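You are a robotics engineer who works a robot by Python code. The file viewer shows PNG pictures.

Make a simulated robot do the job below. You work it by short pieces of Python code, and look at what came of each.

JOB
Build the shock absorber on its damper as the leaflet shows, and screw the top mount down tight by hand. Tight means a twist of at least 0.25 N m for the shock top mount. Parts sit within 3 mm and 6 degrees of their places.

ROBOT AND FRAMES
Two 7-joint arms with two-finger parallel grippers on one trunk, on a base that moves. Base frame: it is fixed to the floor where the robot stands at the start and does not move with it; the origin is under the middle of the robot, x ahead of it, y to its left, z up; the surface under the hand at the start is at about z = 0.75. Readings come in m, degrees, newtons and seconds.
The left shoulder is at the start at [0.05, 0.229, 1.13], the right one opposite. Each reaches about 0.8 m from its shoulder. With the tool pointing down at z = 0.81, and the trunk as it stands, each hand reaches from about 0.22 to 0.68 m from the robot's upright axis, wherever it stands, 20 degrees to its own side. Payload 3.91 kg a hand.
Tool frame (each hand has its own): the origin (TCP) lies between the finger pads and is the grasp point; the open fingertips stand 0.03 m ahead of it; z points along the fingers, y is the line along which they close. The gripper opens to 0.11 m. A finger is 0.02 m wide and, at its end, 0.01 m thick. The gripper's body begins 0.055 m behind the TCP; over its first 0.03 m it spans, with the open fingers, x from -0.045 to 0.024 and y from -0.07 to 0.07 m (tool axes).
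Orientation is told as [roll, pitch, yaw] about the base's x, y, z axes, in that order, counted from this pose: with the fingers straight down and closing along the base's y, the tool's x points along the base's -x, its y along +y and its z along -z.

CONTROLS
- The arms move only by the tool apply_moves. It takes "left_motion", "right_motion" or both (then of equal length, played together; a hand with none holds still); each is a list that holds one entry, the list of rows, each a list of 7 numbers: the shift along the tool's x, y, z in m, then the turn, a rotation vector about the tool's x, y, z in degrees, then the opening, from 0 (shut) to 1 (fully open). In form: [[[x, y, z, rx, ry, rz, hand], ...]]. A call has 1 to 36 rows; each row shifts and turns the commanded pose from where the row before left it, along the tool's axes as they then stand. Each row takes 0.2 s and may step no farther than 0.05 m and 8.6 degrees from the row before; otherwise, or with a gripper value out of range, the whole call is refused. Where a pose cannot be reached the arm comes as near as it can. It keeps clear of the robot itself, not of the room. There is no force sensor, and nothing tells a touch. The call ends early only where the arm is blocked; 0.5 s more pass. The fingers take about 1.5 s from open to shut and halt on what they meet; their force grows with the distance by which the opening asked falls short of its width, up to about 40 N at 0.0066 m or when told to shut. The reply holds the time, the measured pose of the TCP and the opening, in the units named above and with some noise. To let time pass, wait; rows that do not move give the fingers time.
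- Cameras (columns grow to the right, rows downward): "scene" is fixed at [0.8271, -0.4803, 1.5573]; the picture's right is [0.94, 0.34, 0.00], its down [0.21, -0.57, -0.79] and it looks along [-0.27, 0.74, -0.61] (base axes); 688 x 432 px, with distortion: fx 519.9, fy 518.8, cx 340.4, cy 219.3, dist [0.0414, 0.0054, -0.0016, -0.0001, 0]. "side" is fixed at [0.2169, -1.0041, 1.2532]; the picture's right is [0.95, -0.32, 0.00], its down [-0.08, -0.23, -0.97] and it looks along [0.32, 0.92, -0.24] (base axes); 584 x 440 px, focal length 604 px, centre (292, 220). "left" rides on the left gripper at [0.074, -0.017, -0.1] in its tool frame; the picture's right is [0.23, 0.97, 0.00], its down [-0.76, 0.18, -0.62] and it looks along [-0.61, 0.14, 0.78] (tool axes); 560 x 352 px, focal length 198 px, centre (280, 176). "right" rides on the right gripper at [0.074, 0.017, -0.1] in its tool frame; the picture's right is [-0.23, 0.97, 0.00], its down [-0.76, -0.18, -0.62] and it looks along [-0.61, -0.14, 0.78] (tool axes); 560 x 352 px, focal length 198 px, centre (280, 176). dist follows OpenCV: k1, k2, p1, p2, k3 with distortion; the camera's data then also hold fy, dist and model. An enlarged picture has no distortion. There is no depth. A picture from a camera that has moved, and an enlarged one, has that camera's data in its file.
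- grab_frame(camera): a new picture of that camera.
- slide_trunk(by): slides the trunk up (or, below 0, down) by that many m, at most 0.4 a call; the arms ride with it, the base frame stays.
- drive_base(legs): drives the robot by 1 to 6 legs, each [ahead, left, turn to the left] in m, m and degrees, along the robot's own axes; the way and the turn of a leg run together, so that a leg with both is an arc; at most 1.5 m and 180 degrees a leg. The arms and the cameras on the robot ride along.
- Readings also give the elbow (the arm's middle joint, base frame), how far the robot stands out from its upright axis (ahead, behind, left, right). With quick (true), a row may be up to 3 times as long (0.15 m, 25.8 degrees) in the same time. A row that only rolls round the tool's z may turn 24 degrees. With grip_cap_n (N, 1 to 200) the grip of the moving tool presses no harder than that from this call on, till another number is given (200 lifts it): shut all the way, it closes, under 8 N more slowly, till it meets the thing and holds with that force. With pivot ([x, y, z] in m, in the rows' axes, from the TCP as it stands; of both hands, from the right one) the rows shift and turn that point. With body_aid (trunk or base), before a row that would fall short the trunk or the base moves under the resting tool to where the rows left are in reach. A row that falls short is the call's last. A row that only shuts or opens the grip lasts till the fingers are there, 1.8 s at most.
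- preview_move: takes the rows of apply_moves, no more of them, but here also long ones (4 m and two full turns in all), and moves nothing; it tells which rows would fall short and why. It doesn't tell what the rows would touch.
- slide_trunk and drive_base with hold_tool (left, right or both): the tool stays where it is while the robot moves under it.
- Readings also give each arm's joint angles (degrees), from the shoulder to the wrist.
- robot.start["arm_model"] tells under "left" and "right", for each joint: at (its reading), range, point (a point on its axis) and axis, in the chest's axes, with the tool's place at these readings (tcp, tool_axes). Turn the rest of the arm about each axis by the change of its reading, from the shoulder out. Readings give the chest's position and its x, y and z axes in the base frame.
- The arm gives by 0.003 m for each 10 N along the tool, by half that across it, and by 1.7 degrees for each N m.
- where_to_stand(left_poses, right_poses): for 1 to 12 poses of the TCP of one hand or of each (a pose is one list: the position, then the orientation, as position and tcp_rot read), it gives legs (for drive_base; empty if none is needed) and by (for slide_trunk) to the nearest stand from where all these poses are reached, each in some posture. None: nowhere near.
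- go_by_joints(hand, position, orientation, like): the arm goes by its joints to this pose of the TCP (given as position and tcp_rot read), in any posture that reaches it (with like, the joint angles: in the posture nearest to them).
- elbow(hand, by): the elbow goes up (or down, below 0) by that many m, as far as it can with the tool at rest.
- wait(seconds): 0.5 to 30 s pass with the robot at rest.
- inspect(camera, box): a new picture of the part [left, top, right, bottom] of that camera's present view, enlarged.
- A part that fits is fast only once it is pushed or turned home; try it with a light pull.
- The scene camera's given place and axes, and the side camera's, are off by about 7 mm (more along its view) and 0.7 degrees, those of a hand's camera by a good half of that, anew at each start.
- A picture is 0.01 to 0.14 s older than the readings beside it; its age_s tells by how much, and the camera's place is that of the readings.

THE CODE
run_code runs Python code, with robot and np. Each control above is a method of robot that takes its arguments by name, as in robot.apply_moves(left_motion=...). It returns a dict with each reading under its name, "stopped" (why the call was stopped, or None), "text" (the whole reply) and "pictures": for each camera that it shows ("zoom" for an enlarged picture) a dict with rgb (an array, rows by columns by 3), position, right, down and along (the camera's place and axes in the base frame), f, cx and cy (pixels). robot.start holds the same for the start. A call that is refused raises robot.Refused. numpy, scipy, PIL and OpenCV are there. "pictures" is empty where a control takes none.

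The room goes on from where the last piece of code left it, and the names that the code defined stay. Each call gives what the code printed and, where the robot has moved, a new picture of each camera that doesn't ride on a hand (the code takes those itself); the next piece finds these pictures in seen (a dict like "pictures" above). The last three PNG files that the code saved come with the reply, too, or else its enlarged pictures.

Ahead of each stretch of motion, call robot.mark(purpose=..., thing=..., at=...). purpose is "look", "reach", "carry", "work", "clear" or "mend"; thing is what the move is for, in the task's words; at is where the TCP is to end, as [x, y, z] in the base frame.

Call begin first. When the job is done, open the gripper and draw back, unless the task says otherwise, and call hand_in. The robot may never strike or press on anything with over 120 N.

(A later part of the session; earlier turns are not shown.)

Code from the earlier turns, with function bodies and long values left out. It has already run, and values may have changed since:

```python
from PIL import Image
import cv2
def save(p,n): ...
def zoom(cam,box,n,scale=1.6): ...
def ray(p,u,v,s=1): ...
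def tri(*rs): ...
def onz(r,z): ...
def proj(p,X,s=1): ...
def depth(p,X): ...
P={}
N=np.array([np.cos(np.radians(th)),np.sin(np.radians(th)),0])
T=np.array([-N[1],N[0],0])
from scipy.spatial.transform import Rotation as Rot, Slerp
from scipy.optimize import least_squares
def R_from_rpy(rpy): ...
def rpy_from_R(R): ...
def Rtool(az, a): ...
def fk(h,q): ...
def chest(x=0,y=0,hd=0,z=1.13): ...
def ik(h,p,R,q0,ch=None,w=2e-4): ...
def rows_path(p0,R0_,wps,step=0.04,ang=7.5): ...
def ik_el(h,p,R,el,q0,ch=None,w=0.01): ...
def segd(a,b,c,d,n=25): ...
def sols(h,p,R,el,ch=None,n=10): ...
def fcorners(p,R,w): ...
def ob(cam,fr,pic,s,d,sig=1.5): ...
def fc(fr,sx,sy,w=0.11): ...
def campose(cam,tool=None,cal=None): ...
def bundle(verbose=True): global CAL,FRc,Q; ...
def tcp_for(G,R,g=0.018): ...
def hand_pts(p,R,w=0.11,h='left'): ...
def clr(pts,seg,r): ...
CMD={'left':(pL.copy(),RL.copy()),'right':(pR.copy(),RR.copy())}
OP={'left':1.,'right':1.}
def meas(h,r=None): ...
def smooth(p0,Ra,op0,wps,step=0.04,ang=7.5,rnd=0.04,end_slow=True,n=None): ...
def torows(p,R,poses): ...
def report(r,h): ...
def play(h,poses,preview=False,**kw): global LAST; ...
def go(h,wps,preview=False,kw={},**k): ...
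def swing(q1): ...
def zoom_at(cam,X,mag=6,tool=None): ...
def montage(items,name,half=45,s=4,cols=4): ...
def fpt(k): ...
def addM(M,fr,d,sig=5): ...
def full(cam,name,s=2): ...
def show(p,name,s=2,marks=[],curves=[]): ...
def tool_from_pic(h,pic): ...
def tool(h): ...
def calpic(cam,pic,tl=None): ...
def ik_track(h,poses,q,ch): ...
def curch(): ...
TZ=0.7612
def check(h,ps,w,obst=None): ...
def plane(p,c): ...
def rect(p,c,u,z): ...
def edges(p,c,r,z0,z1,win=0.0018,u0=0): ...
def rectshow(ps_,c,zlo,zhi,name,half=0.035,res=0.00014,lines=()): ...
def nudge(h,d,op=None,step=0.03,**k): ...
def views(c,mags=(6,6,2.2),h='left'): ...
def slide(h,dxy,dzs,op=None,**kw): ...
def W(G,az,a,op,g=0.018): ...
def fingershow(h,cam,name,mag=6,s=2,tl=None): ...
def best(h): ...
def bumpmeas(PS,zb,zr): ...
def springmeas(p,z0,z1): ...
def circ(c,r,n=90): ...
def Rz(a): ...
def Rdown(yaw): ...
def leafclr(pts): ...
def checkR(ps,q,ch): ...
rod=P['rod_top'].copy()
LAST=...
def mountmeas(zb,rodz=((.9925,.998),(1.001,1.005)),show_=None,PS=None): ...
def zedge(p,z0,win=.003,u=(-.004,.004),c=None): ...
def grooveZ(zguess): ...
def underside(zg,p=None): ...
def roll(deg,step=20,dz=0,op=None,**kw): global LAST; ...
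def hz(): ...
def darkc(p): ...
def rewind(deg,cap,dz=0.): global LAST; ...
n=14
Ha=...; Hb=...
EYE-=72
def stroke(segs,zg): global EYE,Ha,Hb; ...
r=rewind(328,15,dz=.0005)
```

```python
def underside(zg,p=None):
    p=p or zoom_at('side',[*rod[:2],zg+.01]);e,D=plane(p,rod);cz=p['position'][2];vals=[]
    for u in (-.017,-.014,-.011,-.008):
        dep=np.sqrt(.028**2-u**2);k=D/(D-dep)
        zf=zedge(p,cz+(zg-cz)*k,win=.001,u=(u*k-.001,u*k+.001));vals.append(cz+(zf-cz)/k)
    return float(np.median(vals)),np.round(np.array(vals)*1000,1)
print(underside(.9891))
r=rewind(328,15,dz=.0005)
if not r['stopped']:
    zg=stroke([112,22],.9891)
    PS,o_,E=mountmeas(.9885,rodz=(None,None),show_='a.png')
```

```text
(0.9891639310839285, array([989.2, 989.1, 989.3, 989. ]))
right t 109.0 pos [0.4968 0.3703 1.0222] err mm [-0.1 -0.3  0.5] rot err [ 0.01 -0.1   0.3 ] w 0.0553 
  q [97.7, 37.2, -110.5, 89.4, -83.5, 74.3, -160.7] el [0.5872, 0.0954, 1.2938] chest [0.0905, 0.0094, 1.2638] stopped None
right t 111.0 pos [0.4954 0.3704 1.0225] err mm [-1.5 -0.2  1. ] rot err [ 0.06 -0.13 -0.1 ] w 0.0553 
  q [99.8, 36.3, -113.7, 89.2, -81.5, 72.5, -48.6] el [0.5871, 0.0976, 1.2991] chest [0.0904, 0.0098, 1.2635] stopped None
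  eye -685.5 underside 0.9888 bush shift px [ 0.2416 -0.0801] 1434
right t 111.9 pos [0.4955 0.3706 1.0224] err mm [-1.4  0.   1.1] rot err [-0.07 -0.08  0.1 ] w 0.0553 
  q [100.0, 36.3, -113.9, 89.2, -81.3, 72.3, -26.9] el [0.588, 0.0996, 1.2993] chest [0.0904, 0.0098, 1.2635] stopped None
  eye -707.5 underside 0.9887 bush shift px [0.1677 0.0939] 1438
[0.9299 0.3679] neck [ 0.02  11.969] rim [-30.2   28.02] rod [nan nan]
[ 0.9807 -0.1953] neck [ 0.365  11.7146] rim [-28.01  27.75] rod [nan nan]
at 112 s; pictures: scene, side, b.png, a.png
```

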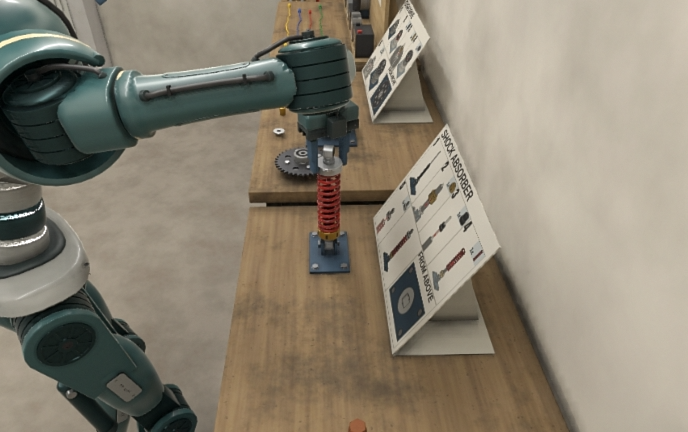

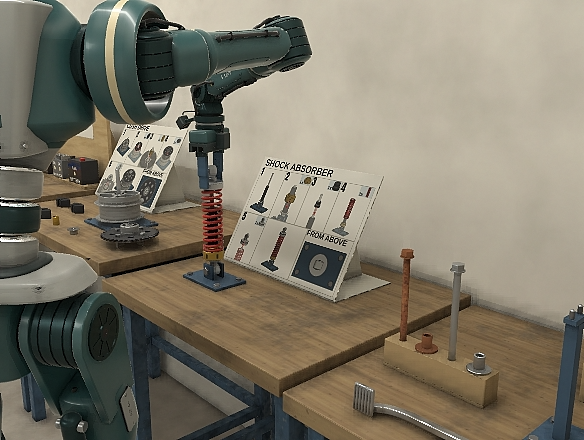

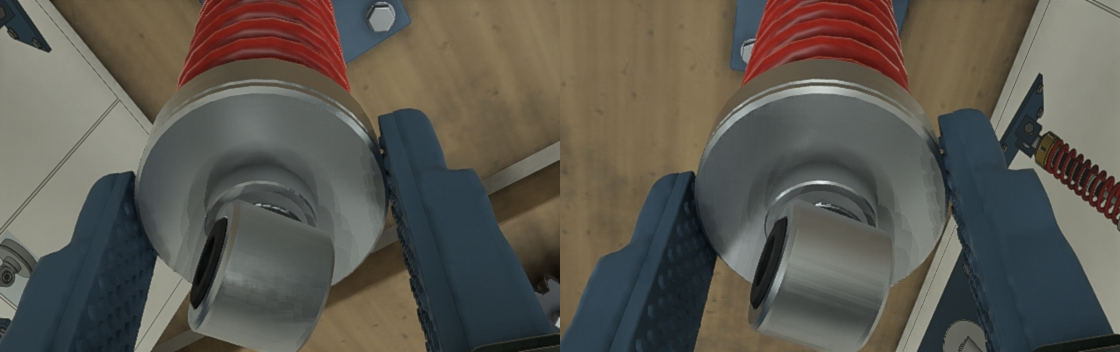

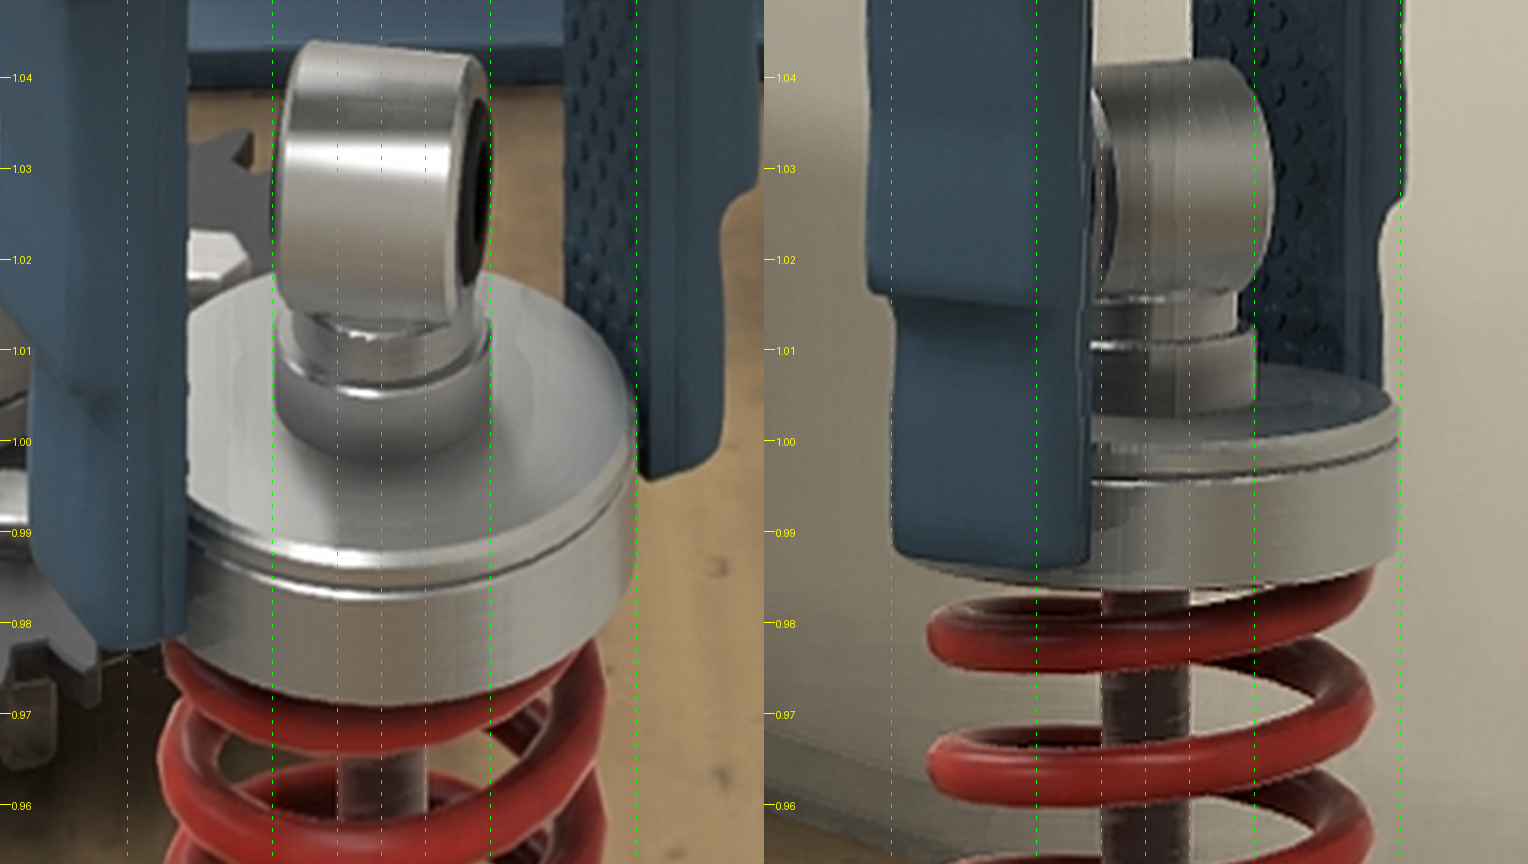

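```python
zg=stroke([80,80,22],.9887)
PS,o_,E=mountmeas(.988,rodz=(None,None),show_='a.png')
```

```text
right t 113.3 pos [0.498  0.3711 1.0221] err mm [1.1 0.5 1. ] rot err [ 0.62 -0.14  0.2 ] w 0.0553 
  q [103.7, 35.1, -119.2, 89.7, -78.3, 68.9, 52.8] el [0.5835, 0.0987, 1.314] chest [0.0915, 0.0114, 1.2613] stopped None
  eye -787.5 underside 0.9885 bush shift px [-0.6278 -1.1586] 1442
right t 114.7 pos [0.4981 0.3707 1.0218] err mm [1.2 0.1 0.9] rot err [ 0.02 -0.22  0.  ] w 0.0553 
  q [105.9, 33.5, -123.6, 89.3, -75.5, 66.3, 132.2] el [0.5771, 0.1074, 1.3293] chest [0.0921, 0.0093, 1.2657] stopped None
  eye -867.5 underside 0.9878 bush shift px [-0.3293 -0.6212] 1415
right t 115.5 pos [0.4981 0.3706 1.0217] err mm [1.2 0.  1. ] rot err [-0.06 -0.21  0.1 ] w 0.0553 
  q [106.6, 33.0, -124.8, 89.2, -74.6, 65.7, 153.9] el [0.5775, 0.1078, 1.33] chest [0.0921, 0.0094, 1.2657] stopped None
  eye -889.5 underside 0.9879 bush shift px [-0.4705 -0.9564] 1438
[0.9299 0.3679] neck [ 0.035 11.984] rim [-26.    28.11] rod [nan nan]
[ 0.9807 -0.1953] neck [-0.535  12.5845] rim [-27.89  27.75] rod [nan nan]
at 116 s; pictures: scene, side, b.png, a.png
```

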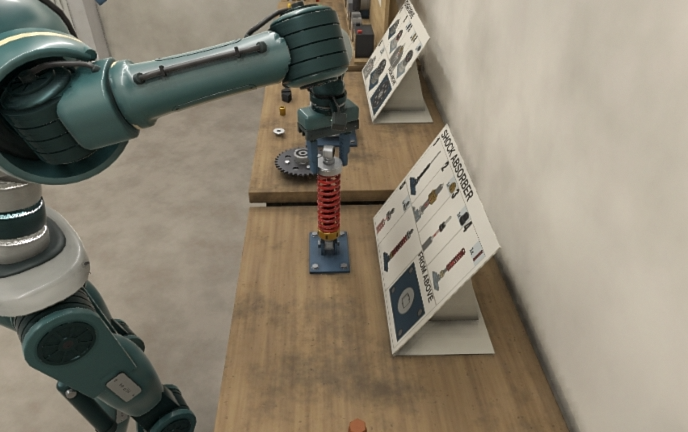

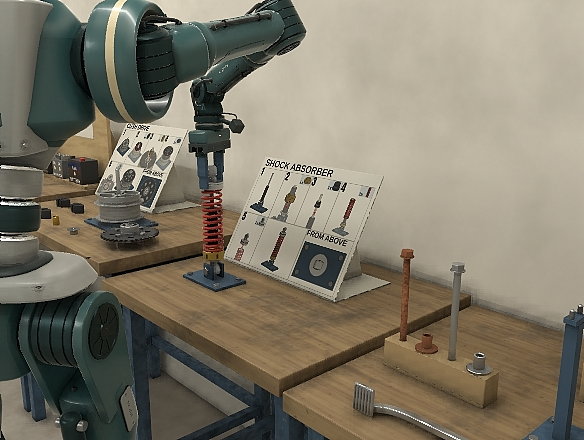

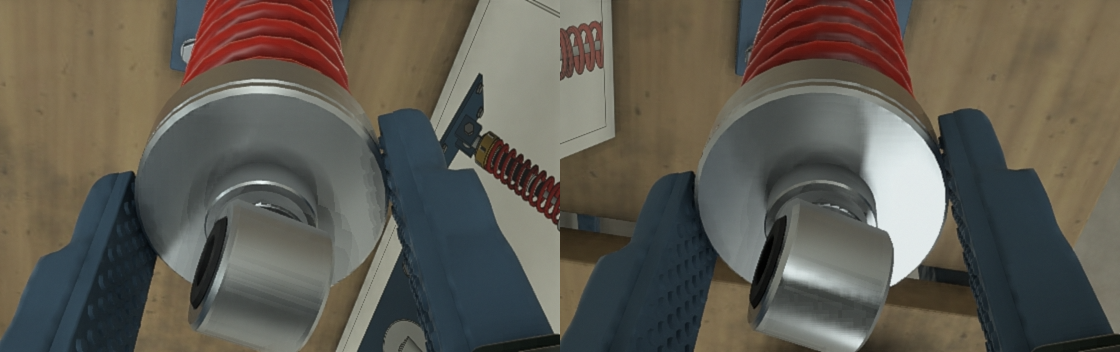

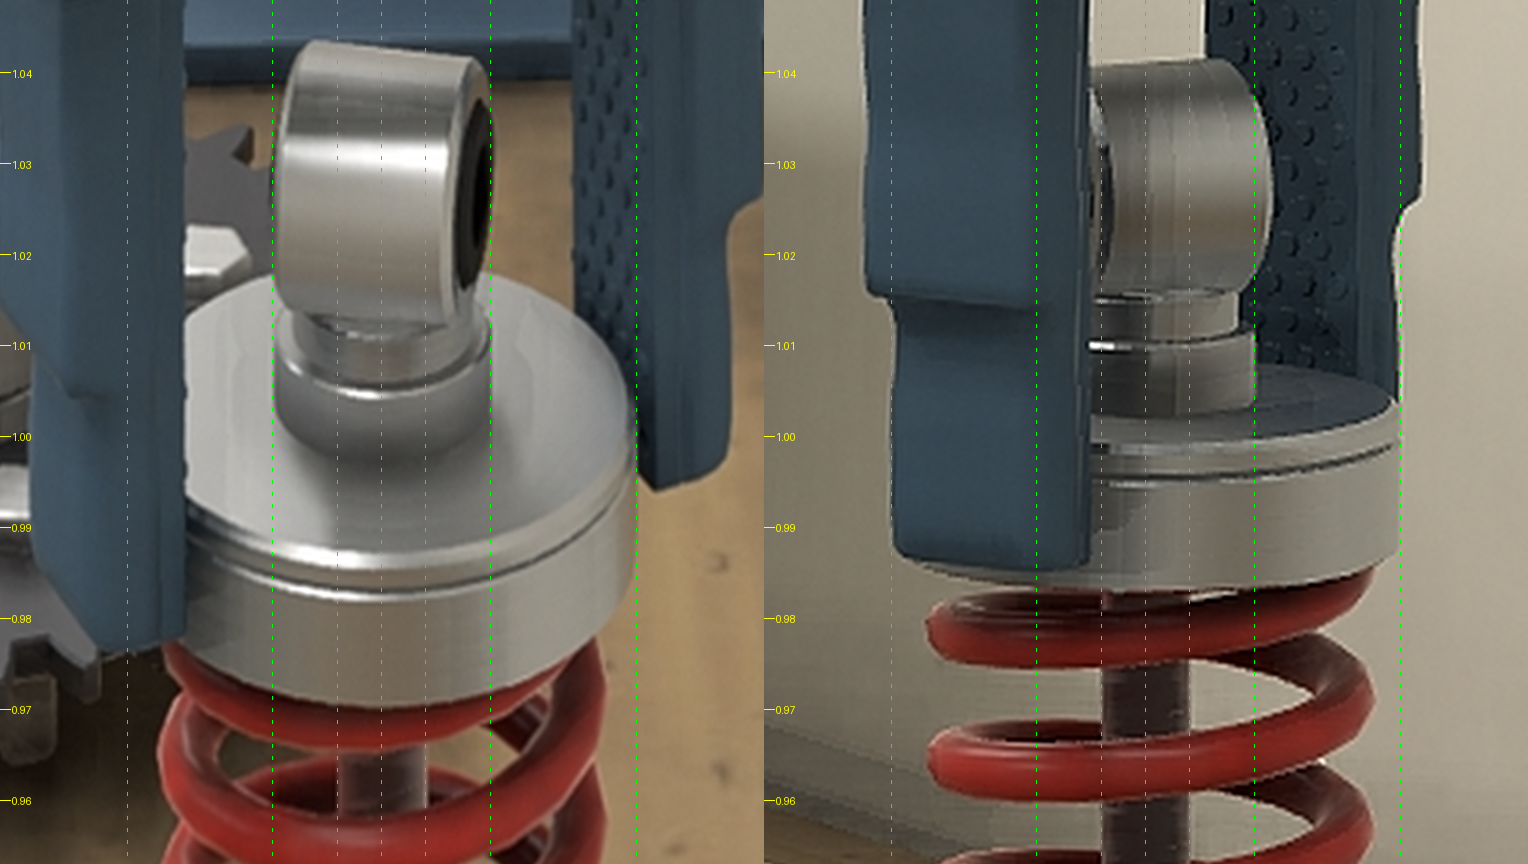

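```python
r=rewind(318,15,dz=.0003)
if not r['stopped']:
    zg=stroke([80,78,20,75,75],.9880)
    PS,o_,E=mountmeas(.9875,rodz=(None,None),show_='a.png')
```

```text
right t 120.6 pos [0.497  0.37   1.0198] err mm [ 0.1 -0.6 -0.6] rot err [ 0.31 -0.07  0.3 ] w 0.0556 
  q [96.1, 37.4, -109.3, 89.3, -84.9, 74.4, -162.5] el [0.5904, 0.0938, 1.2871] chest [0.0914, 0.0096, 1.2684] stopped None
right t 122.1 pos [0.4951 0.3712 1.0206] err mm [-1.8  0.6  0.4] rot err [-0.07 -0.12 -0.1 ] w 0.0556 
  q [98.2, 36.8, -111.9, 89.3, -82.9, 73.2, -82.5] el [0.5885, 0.0972, 1.2968] chest [0.0912, 0.0101, 1.2638] stopped None
  eye -969.5 underside 0.9879 bush shift px [ 0.4868 -1.0468] 1447
right t 123.4 pos [0.496  0.3717 1.0185] err mm [-0.9  1.1 -1.5] rot err [0.27 0.14 0.3 ] w 0.0556 
  q [100.4, 36.1, -115.2, 89.2, -80.8, 71.0, -5.2] el [0.5854, 0.0992, 1.3024] chest [0.0912, 0.01, 1.2634] stopped None
  eye -1047.5 underside 0.9875 bush shift px [-0.3628 -2.5855] 1544
right t 124.2 pos [0.4963 0.3718 1.0185] err mm [-0.6  1.2 -1.3] rot err [ 0.2   0.02 -0.1 ] w 0.0556 
  q [100.7, 36.0, -115.6, 89.3, -80.7, 70.7, 15.2] el [0.5864, 0.0989, 1.3051] chest [0.0915, 0.0101, 1.2634] stopped None
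  eye -1067.5 underside 0.9877 bush shift px [-0.632 -3.034] 1489
right t 125.7 pos [0.4967 0.3718 1.0194] err mm [-0.2  1.2 -0.2] rot err [ 0.28 -0.43 -0.3 ] w 0.0556 
  q [103.5, 34.6, -120.6, 89.4, -78.2, 67.6, 90.3] el [0.5803, 0.105, 1.3172] chest [0.0919, 0.0092, 1.2673] stopped None
  eye -1142.5 underside 0.9874 bush shift px [-0.4975 -1.932 ] 1468
right t 127.0 pos [0.4972 0.3706 1.0188] err mm [ 0.3  0.  -0.6] rot err [-0.04 -0.28 -0.1 ] w 0.0556 
  q [106.9, 32.8, -125.6, 89.2, -74.2, 64.9, 163.8] el [0.5774, 0.1101, 1.3324] chest [0.0914, 0.0108, 1.2641] stopped None
  eye -1217.5 underside 0.9870 bush shift px [-0.5207 -1.6067] 1435
[0.9299 0.3679] neck [ 0.035 11.984] rim [-28.19  29.85] rod [nan nan]
[ 0.9807 -0.1953] neck [ 0.365  11.8046] rim [-27.92  27.84] rod [nan nan]
at 127 s; pictures: scene, side, b.png, a.png
```

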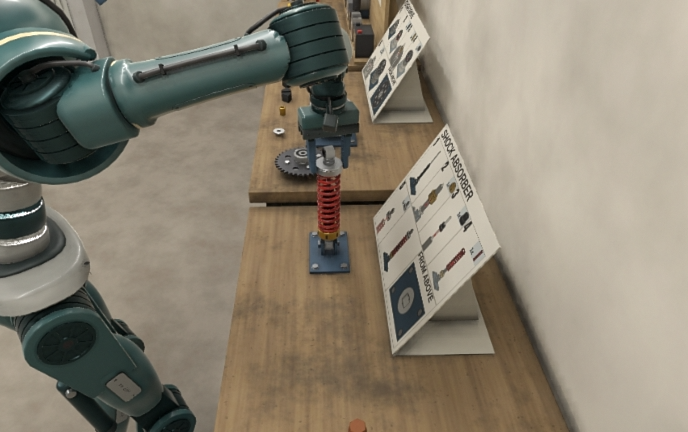

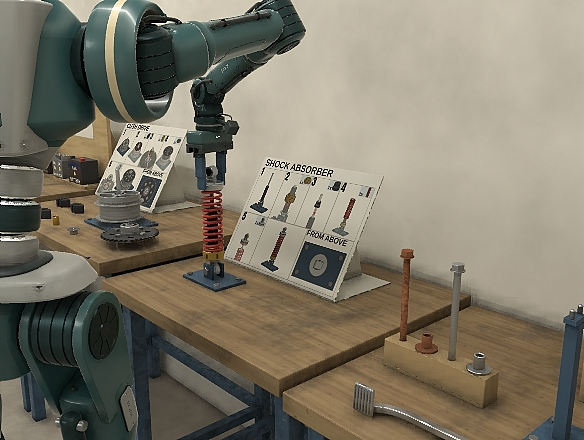

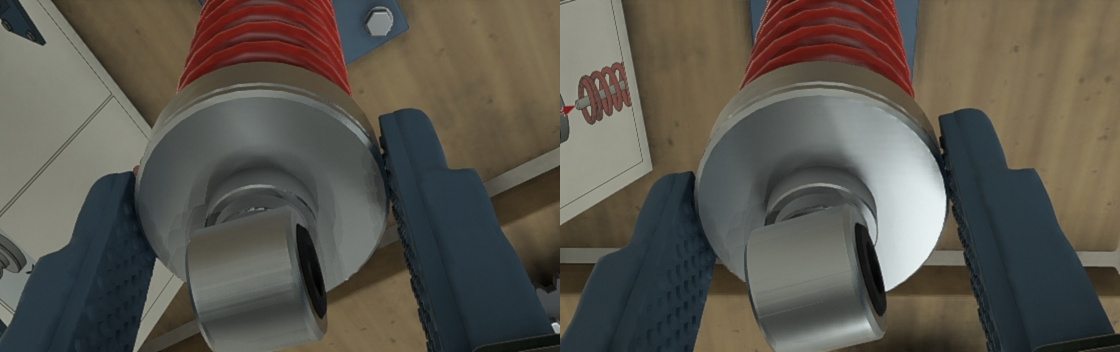

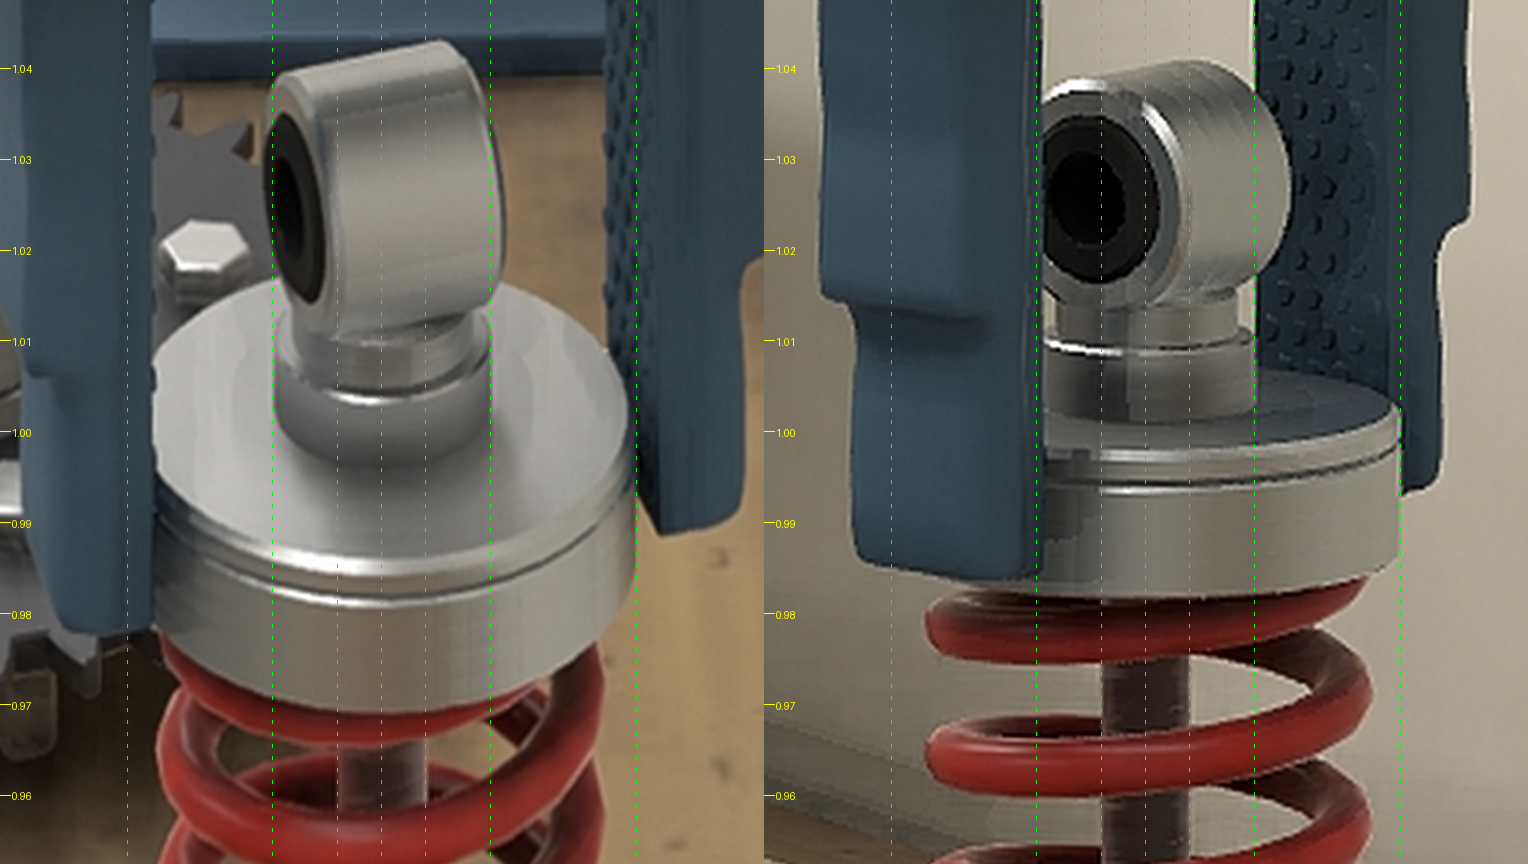

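```python
r=rewind(326,15,dz=.0002)
if not r['stopped']:
    zg=stroke([30,90,90,118],.9868)
    PS,o_,E=mountmeas(.9865,rodz=(None,None),show_='a.png')
```

```text
right t 132.4 pos [0.4965 0.3699 1.0206] err mm [-0.4 -0.7  1.4] rot err [0.09 0.11 0.  ] w 0.0553 
  q [96.2, 37.5, -109.2, 89.3, -84.6, 74.6, -160.4] el [0.5876, 0.0942, 1.2889] chest [0.0921, 0.0094, 1.2655] stopped None
right t 133.5 pos [0.4961 0.3697 1.0209] err mm [-0.8 -0.9  1.9] rot err [-0.04  0.13  0.2 ] w 0.0553 
  q [97.9, 36.9, -111.6, 89.3, -83.1, 73.2, -130.6] el [0.5895, 0.0963, 1.2945] chest [0.0924, 0.0089, 1.2651] stopped None
  eye -1247.5 underside 0.9869 bush shift px [-0.1483 -0.299 ] 3756
right t 135.1 pos [0.4965 0.3712 1.02  ] err mm [-0.4  0.6  1.2] rot err [ 0.18 -0.09  0.1 ] w 0.0553 
  q [100.0, 36.3, -114.2, 89.4, -81.4, 71.8, -40.6] el [0.5872, 0.098, 1.2993] chest [0.0914, 0.0108, 1.2626] stopped None
  eye -1337.5 underside 0.9865 bush shift px [-0.0308 -0.7858] 3742
right t 137.4 pos [0.4964 0.3698 1.018 ] err mm [-0.5 -0.8 -0.6] rot err [0.09 0.18 0.3 ] w 0.0558 
  q [101.9, 35.3, -118.2, 89.3, -79.3, 69.1, 48.7] el [0.5836, 0.0998, 1.3138] chest [0.0909, 0.0099, 1.2668] stopped None
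  eye -1427.5 underside 0.9864 bush shift px [-25.3445 -18.1419] 4684
[0.9299 0.3679] neck [-0.5199 11.4891] rim [-27.92  30.03] rod [nan nan]
[ 0.9807 -0.1953] neck [-0.055  11.9846] rim [-28.01  25.71] rod [nan nan]
at 137 s; pictures: scene, side, b.png, a.png
```

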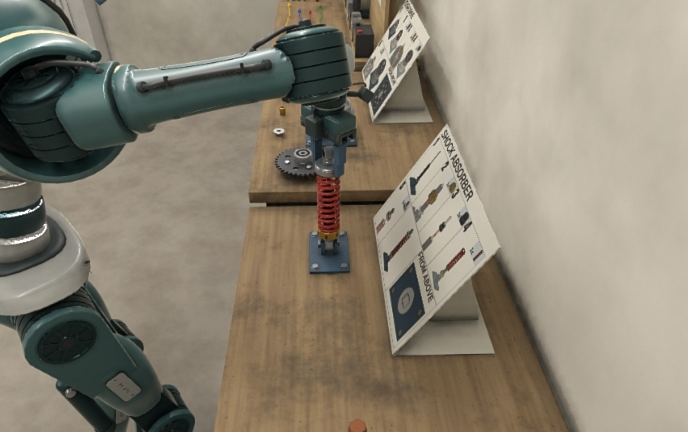

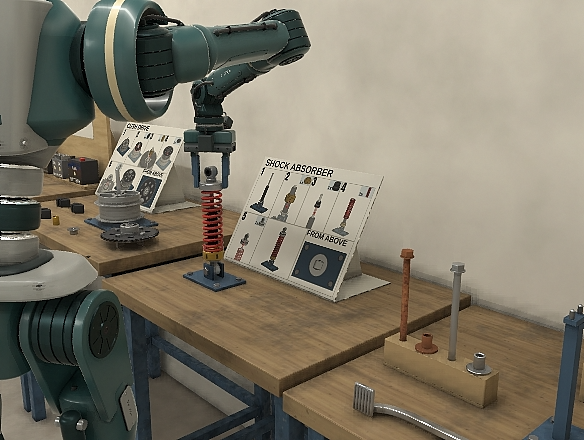

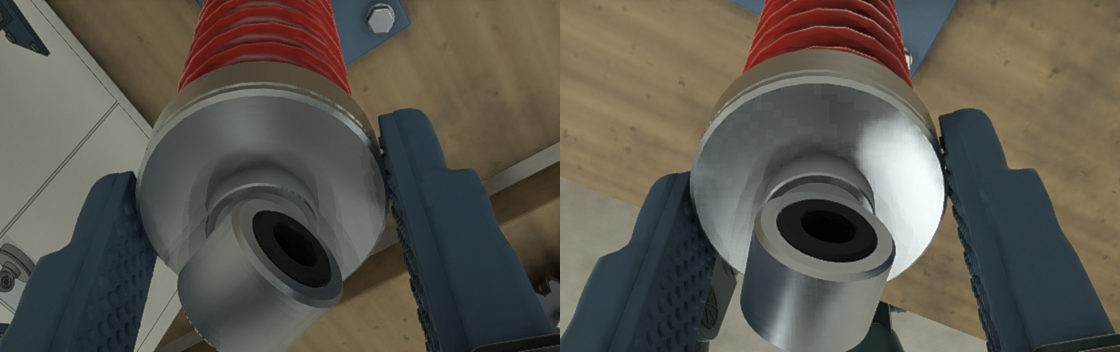

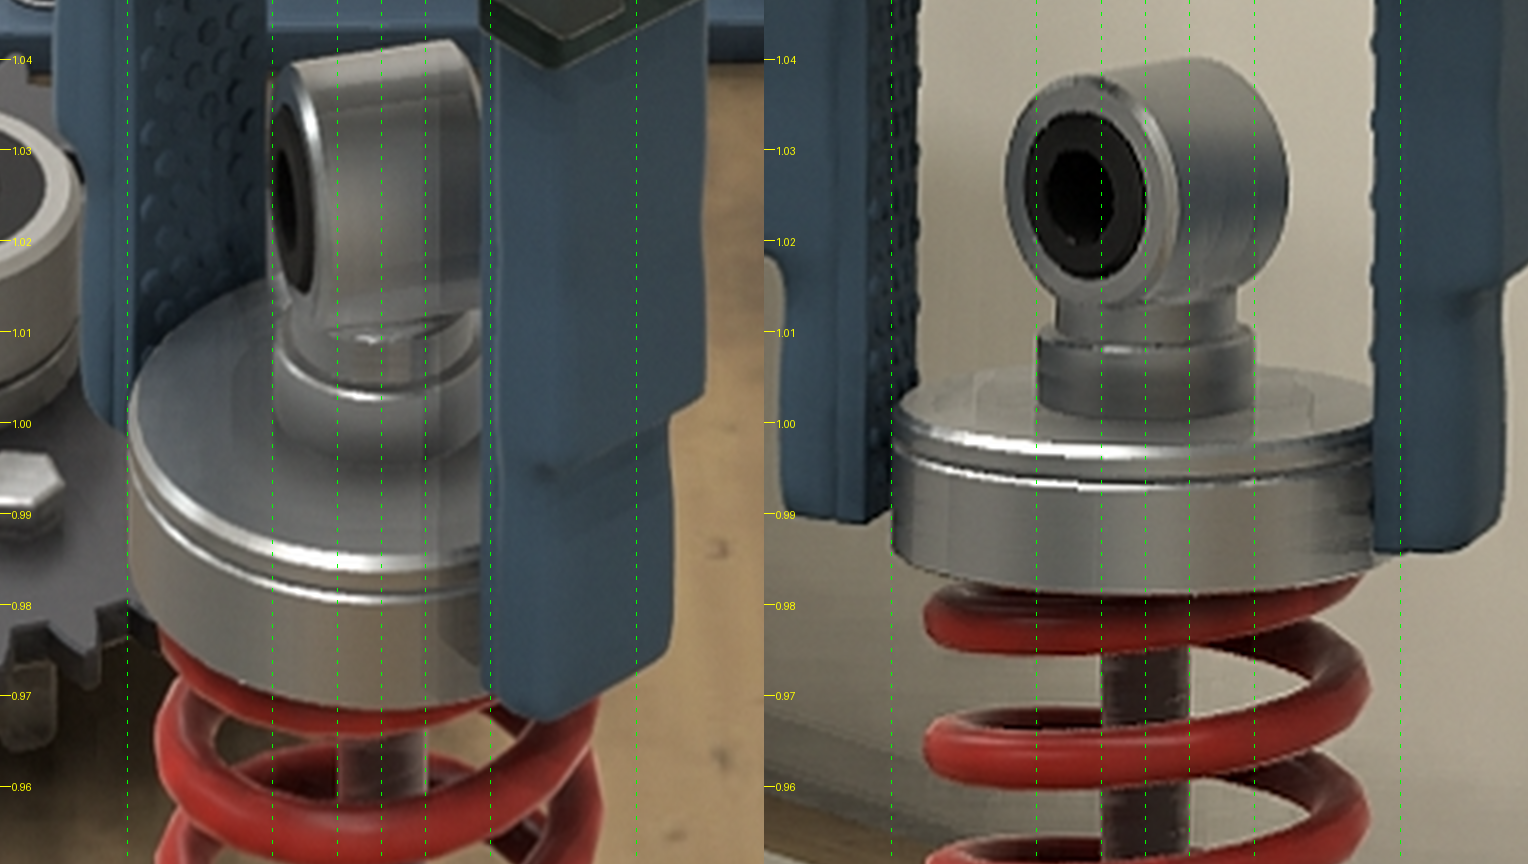

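```python
def eyefit(name=None,guess=30):
    p=zoom_at('scene',[*rod[:2],1.02]);e,D=plane(p,rod)
    us=np.arange(-.0065,.0066,.001);zs=[zedge(p,1.0407,win=.0022,u=(u-.0004,u+.0004)) for u in us]
    k=np.polyfit(us,zs,1);res=np.array(zs)-np.polyval(k,us);good=np.abs(res)<max(2*np.median(np.abs(res)),5e-5);k=np.polyfit(us[good],np.array(zs)[good],1)
    td=(p['position'][2]-k[1])/D
    if name: rectshow([p,zoom_at('side',[*rod[:2],1.02])],rod,.965,1.05,name,half=.042,res=.00011)
    return np.degrees(np.arctan2(e[1],e[0])+np.arctan(k[0]/td)),np.abs(res).max()*1000
print('eye heading',eyefit())
d=P['bolt_fr']-P['bolt_fl']+P['bolt_br']-P['bolt_bl'];d2=P['bolt_bl']-P['bolt_fl']+P['bolt_br']-P['bolt_fr'];print('plate',np.degrees(np.arctan2(d[1],d[0])),np.degrees(np.arctan2(d2[1],d2[0]))-90)
print(tool('right')[0],rpy_from_R(tool('right')[1]),rpy_from_R(CMD['right'][1]),LAST['right_tcp_rot'])
fingershow('right','scene','a.png',tl=best('right'))
F1=full('right','b.png')
```

```text
eye heading (np.float64(36.284641129740045), np.float64(0.0663296703293792))
plate 23.165345814372177 23.16335725123595
[0.4966 0.368  1.0198] [  -0.0864    0.0805 -116.8139] [   0.    0. -117.] [-0.2, 0.0, -116.7]
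at 137 s; pictures: a.png, b.png
```

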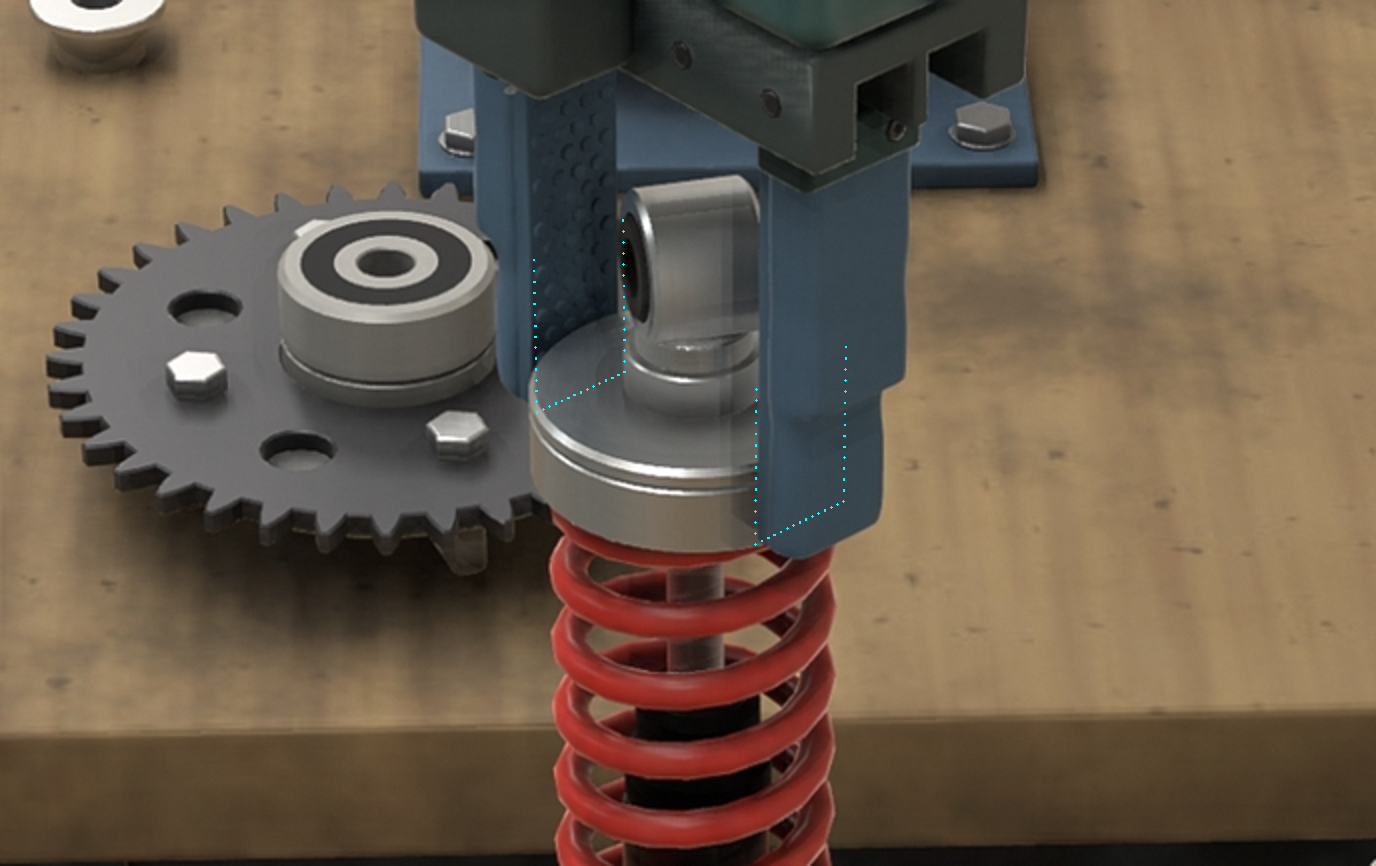

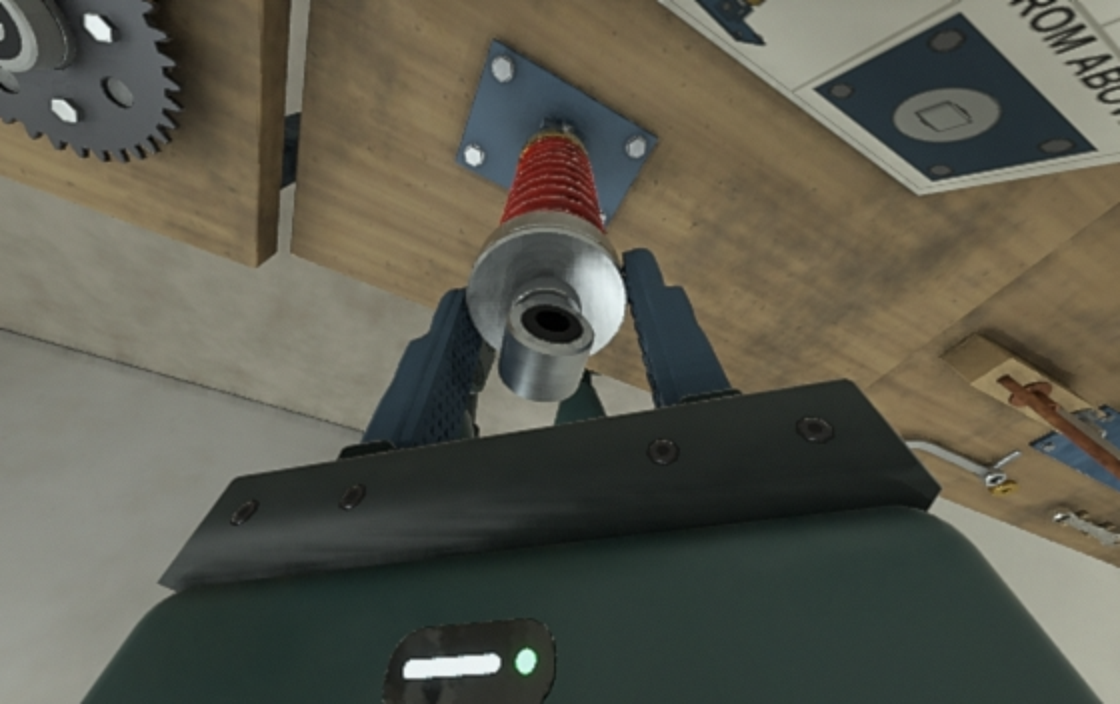

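```python
def campic(): return robot.inspect(camera='right',box=[100,0,460,226])['pictures']['zoom']
def relpose(pa,pb,tla):
    """tool pose in pb, from bench features tracked since pa (tool pose tla)"""
    ca=calpic('right',pa,tla);ga,gb_=[cv2.cvtColor(p['rgb'],cv2.COLOR_RGB2GRAY) for p in(pa,pb)]
    H,Wd=ga.shape;uu,vv=np.meshgrid(np.arange(Wd)+.5,np.arange(H)+.5)
    d=ca['along']+ca['right']*((uu-ca['cx'])/ca['f'])[...,None]+ca['down']*((vv-ca['cy'])/ca['f'])[...,None]
    X=ca['position']+d*((TZ-ca['position'][2])/d[...,2])[...,None];n_,t_=X@N,X@T
    ok=(d[...,2]<-.2)&(n_>.42)&(n_<.70)&(t_>-.3)&(t_<.31)
    occ=np.zeros((H,Wd),np.uint8)
    for pts in (np.vstack([circ([*rod[:2],z],.036) for z in(.77,1.0,1.04)]),hand_pts(*tla,.06,'right')[:34]):
        cv2.fillConvexPoly(occ,cv2.convexHull(proj(ca,pts).astype(np.int32)),1)
    m=(ok&(cv2.dilate(occ,np.ones((21,21),np.uint8))==0)).astype(np.uint8)
    f=cv2.goodFeaturesToTrack(ga,300,0.003,6,mask=m)
    cb=calpic('right',pb,CMD['right']);Xs=X[f[:,0,1].astype(int),f[:,0,0].astype(int)]
    gd=np.array([[ca['f'],0,ca['cx']-.5],[0,ca['f'],ca['cy']-.5],[0,0,1]])
    q=np.array([[.45,.3,TZ],[.6,.3,TZ],[.6,.45,TZ],[.45,.45,TZ]]);Hm=cv2.getPerspectiveTransform((proj(ca,q)-.5).astype(np.float32),(proj(cb,q)-.5).astype(np.float32))
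    wb=cv2.warpPerspective(gb_,Hm,(Wd,H),flags=cv2.INTER_CUBIC|cv2.WARP_INVERSE_MAP)
    f2,st,er=cv2.calcOpticalFlowPyrLK(ga,wb,f,None,winSize=(21,21),maxLevel=2);g=st[:,0]==1
    uv=cv2.perspectiveTransform(f2[g],Hm)[:,0]+.5;Xs=Xs[g]
    def fun(x): return (proj(calpic('right',pb,(CMD['right'][0]+x[:3],Rot.from_rotvec(x[3:]).as_matrix()@CMD['right'][1])),Xs)-uv).ravel()
    s=least_squares(fun,np.zeros(6),loss='cauchy',f_scale=.3,x_scale=.001)
    print('   tracked',g.sum(),'med res %.2f'%np.median(np.abs(s.fun)),'pos err',(s.x[:3]*1000).round(1),'rot err',np.degrees(s.x[3:]).round(2))
    return CMD['right'][0]+s.x[:3],Rot.from_rotvec(s.x[3:]).as_matrix()@CMD['right'][1]
K0=campic();T0=best('right')
robot.mark(purpose='work',thing='shock top mount',at=CMD['right'][0].tolist())
r=robot.apply_moves(right_motion=[[[0,0,0,0,0,0,0],[0,0,0,0,0,2,0],[0,0,0,0,0,2.5,0],[0,0,0,0,0,2.5,0]]],grip_cap_n=38);LAST=r
CMD['right']=(CMD['right'][0],CMD['right'][1]@Rz(7));report(r,'right');print(rpy_from_R(tool('right')[1]),rpy_from_R(CMD['right'][1]))
K1=campic();T1=relpose(K0,K1,T0);print('eye',eyefit('a.png'))
```

```text
right t 138.5 pos [0.4963 0.3701 1.018 ] err mm [-0.6 -0.5 -0.6] rot err [-0.08  0.06  1.2 ] w 0.0553 
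  q [101.9, 35.0, -118.3, 89.0, -79.1, 69.2, 54.7] el [0.5828, 0.1026, 1.3125] chest [0.0911, 0.0095, 1.2669] stopped None
[  -0.0075   -0.0799 -122.932 ] [   0.    0. -124.]
   tracked 245 med res 0.12 pos err [-0.2 -1.4  0.2] rot err [-0.1   0.08  1.15]
eye (np.float64(30.64783222138168), np.float64(0.0768791208791697))
at 139 s; pictures: scene, side, a.png
```

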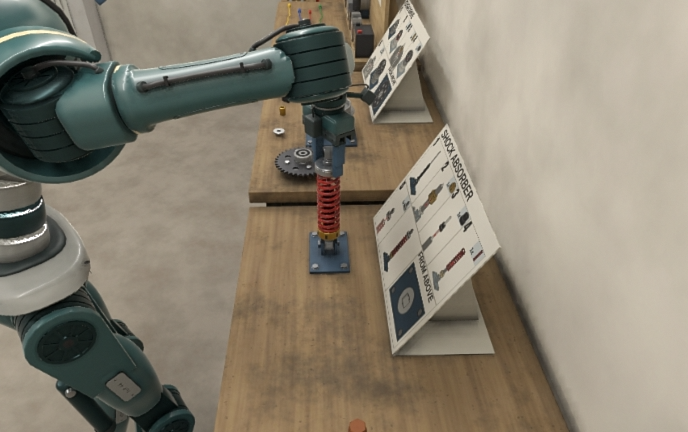

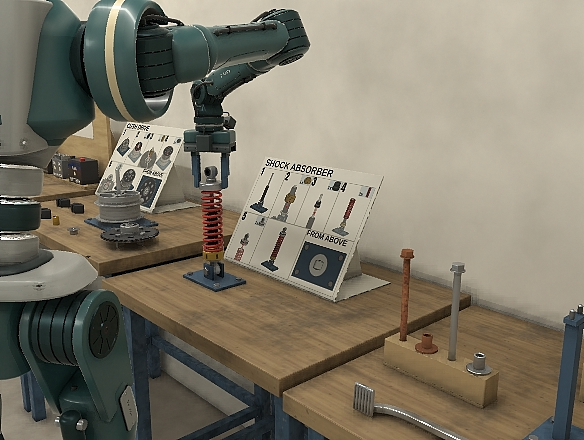

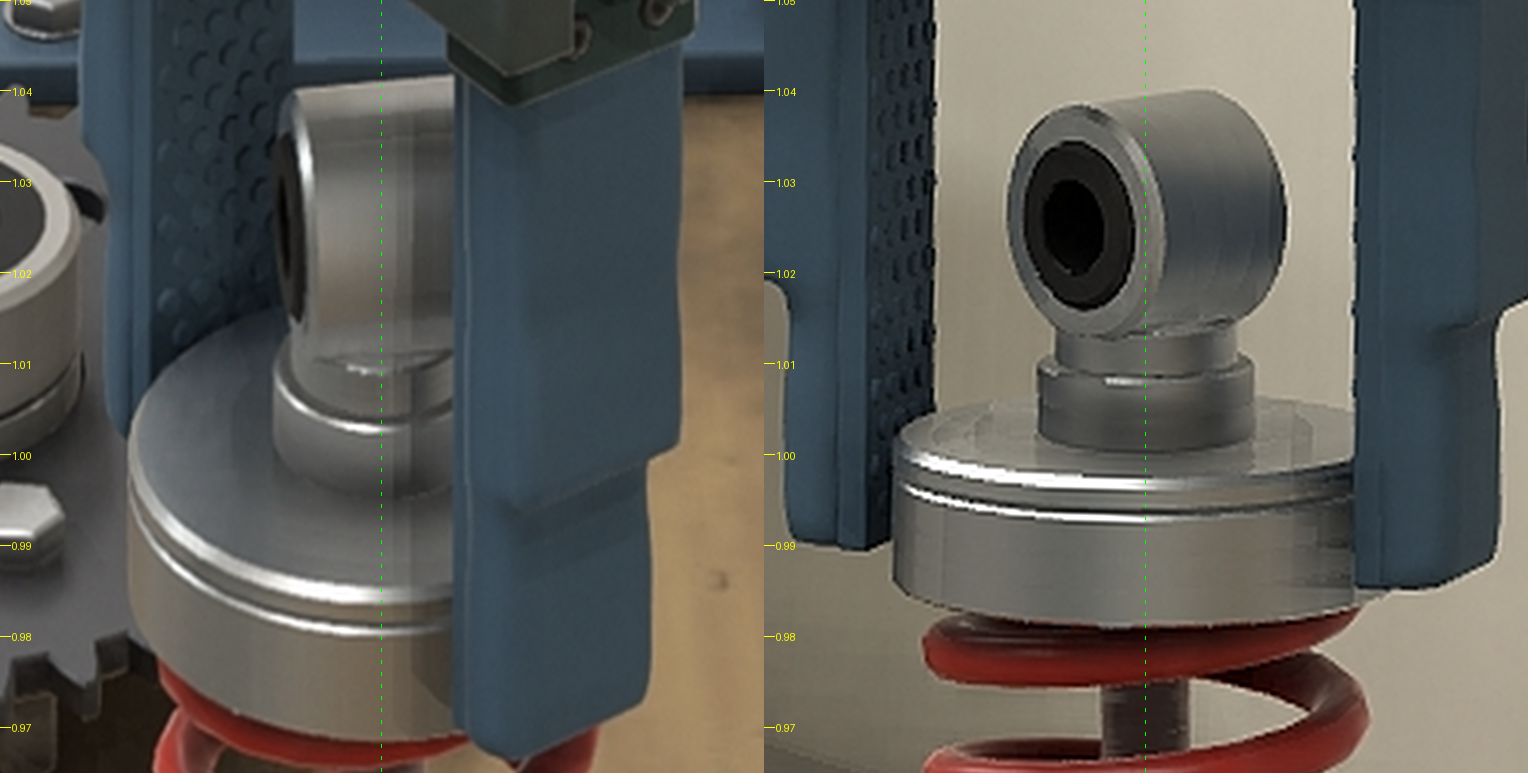

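```python
r=robot.apply_moves(right_motion=[[[0,0,0,0,0,2,0],[0,0,0,0,0,2,0],[0,0,0,0,0,2,0]]]);LAST=r
CMD['right']=(CMD['right'][0],CMD['right'][1]@Rz(6));report(r,'right');print(rpy_from_R(tool('right')[1]),rpy_from_R(CMD['right'][1]))
K2=campic();T2=relpose(K1,K2,T1)
p=zoom_at('scene',[*rod[:2],1.02])
def eyefit2(umin,umax,name=None):
    p=zoom_at('scene',[*rod[:2],1.02]);e,D=plane(p,rod)
    us=np.arange(umin,umax,.0008);zs=np.array([zedge(p,1.0407,win=.0016,u=(u-.0004,u+.0004)) for u in us])
    k=np.polyfit(us,zs,1);res=zs-np.polyval(k,us);good=np.abs(res)<max(2*np.median(np.abs(res)),5e-5);k=np.polyfit(us[good],zs[good],1)
    if name: rectshow([p,zoom_at('side',[*rod[:2],1.02])],rod,.965,1.05,name,half=.042,res=.00011)
    return np.degrees(np.arctan2(e[1],e[0])+np.arctan(k[0]/((p['position'][2]-k[1])/D))),np.abs(res).max()*1000
print('eye',eyefit2(-.008,.004,'a.png'))
```

```text
right t 139.6 pos [0.4962 0.3702 1.018 ] err mm [-0.7 -0.4 -0.6] rot err [-0.08  0.06  0.9 ] w 0.0553 
  q [102.0, 35.1, -118.5, 89.1, -79.0, 69.1, 61.0] el [0.5855, 0.1015, 1.3121] chest [0.0909, 0.0098, 1.2668] stopped None
[   0.0751   -0.013  -129.1456] [   0.    0. -130.]
   tracked 248 med res 0.18 pos err [-0.4 -1.4  0. ] rot err [-0.06  0.04  0.84]
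eye (np.float64(25.50005532673026), np.float64(0.09199999999998099))
at 140 s; pictures: scene, side, a.png
```

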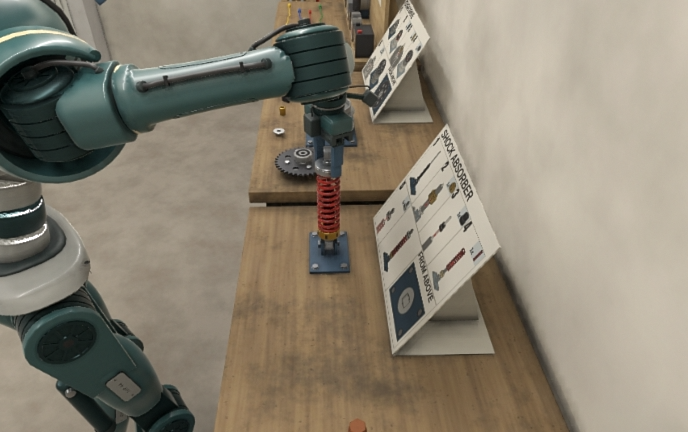

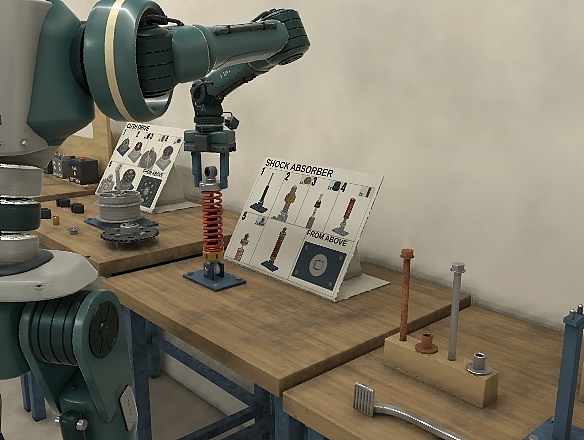

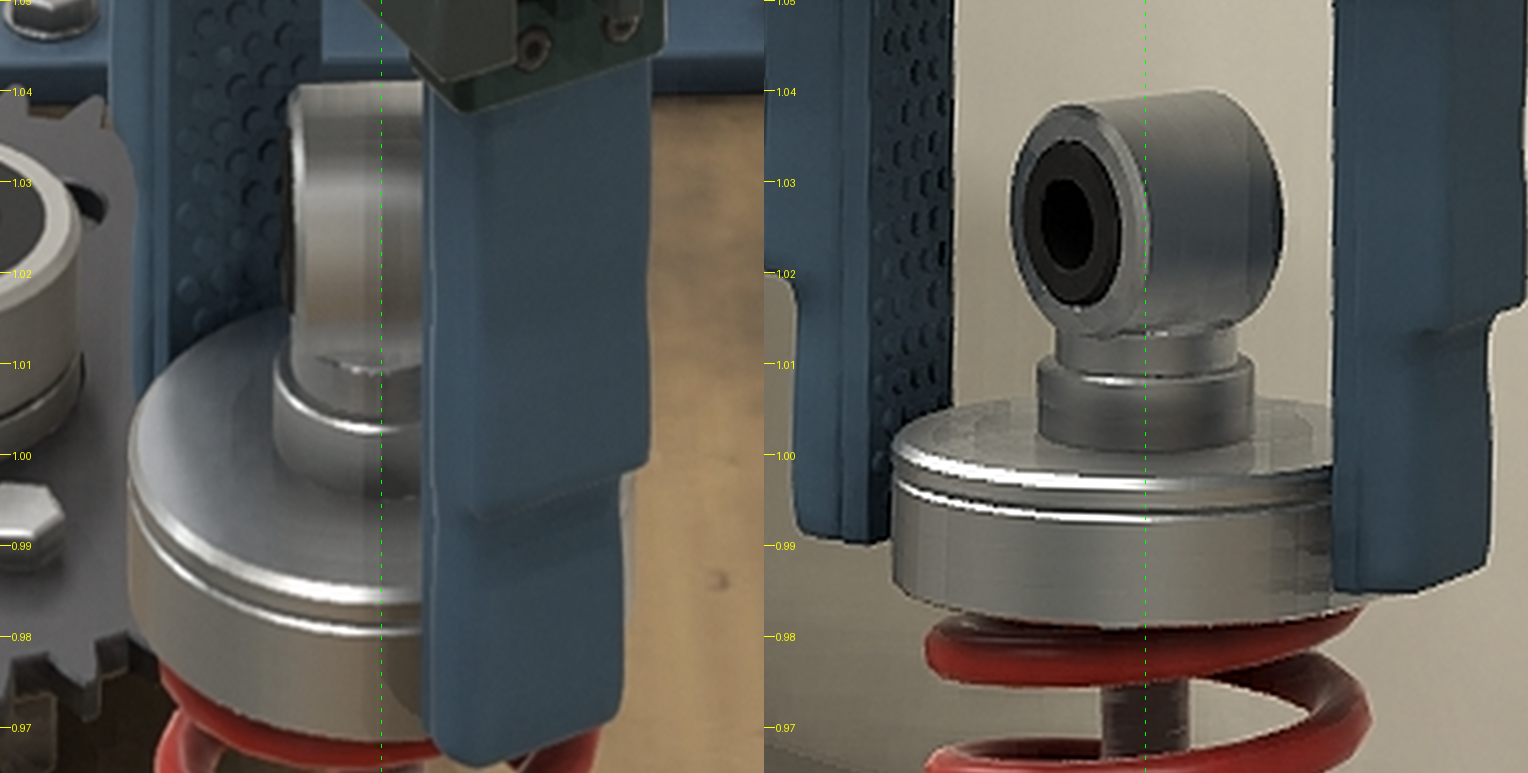

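```python
p,R=CMD['right'];end=np.array([0.43,0.25,1.15])
robot.mark(purpose='clear',thing='shock top mount',at=end.tolist())
r=play('right',[(p,R,.72)],grip_cap_n=200)
K3=campic();T3=relpose(K2,K3,T2);print('spring-back deg',np.degrees(Rot.from_matrix(T3[1]@T2[1].T).as_rotvec()))
ps=smooth(p,R,.72,[(p+[0,0,.075],R,.9),(end,R,1)],rnd=.025)
print(min(clr(hand_pts(a,b,.08,'right'),(np.array([*rod[:2],.8]),np.array([*rod[:2],1.04])),.017) for a,b,_ in ps[2:]))
play('right',ps,preview=True);
```

```text
right t 140.3 pos [0.4968 0.3716 1.0184] err mm [-0.1  1.  -0.2] rot err [ 0.06  0.08 -0.  ] w 0.0795 
  q [102.0, 34.9, -118.5, 88.9, -79.0, 69.0, 61.8] el [0.5812, 0.1028, 1.3128] chest [0.0911, 0.0101, 1.2668] stopped None
   tracked 287 med res 2.08 pos err [-2.3  0.2 -0. ] rot err [ 0.05 -0.48 -0.04]
spring-back deg [ 0.1111 -0.5199 -0.888 ]
0.044476395465632895
7 every row is in reach
at 140 s; pictures: scene, side, 539_zoom.png
```

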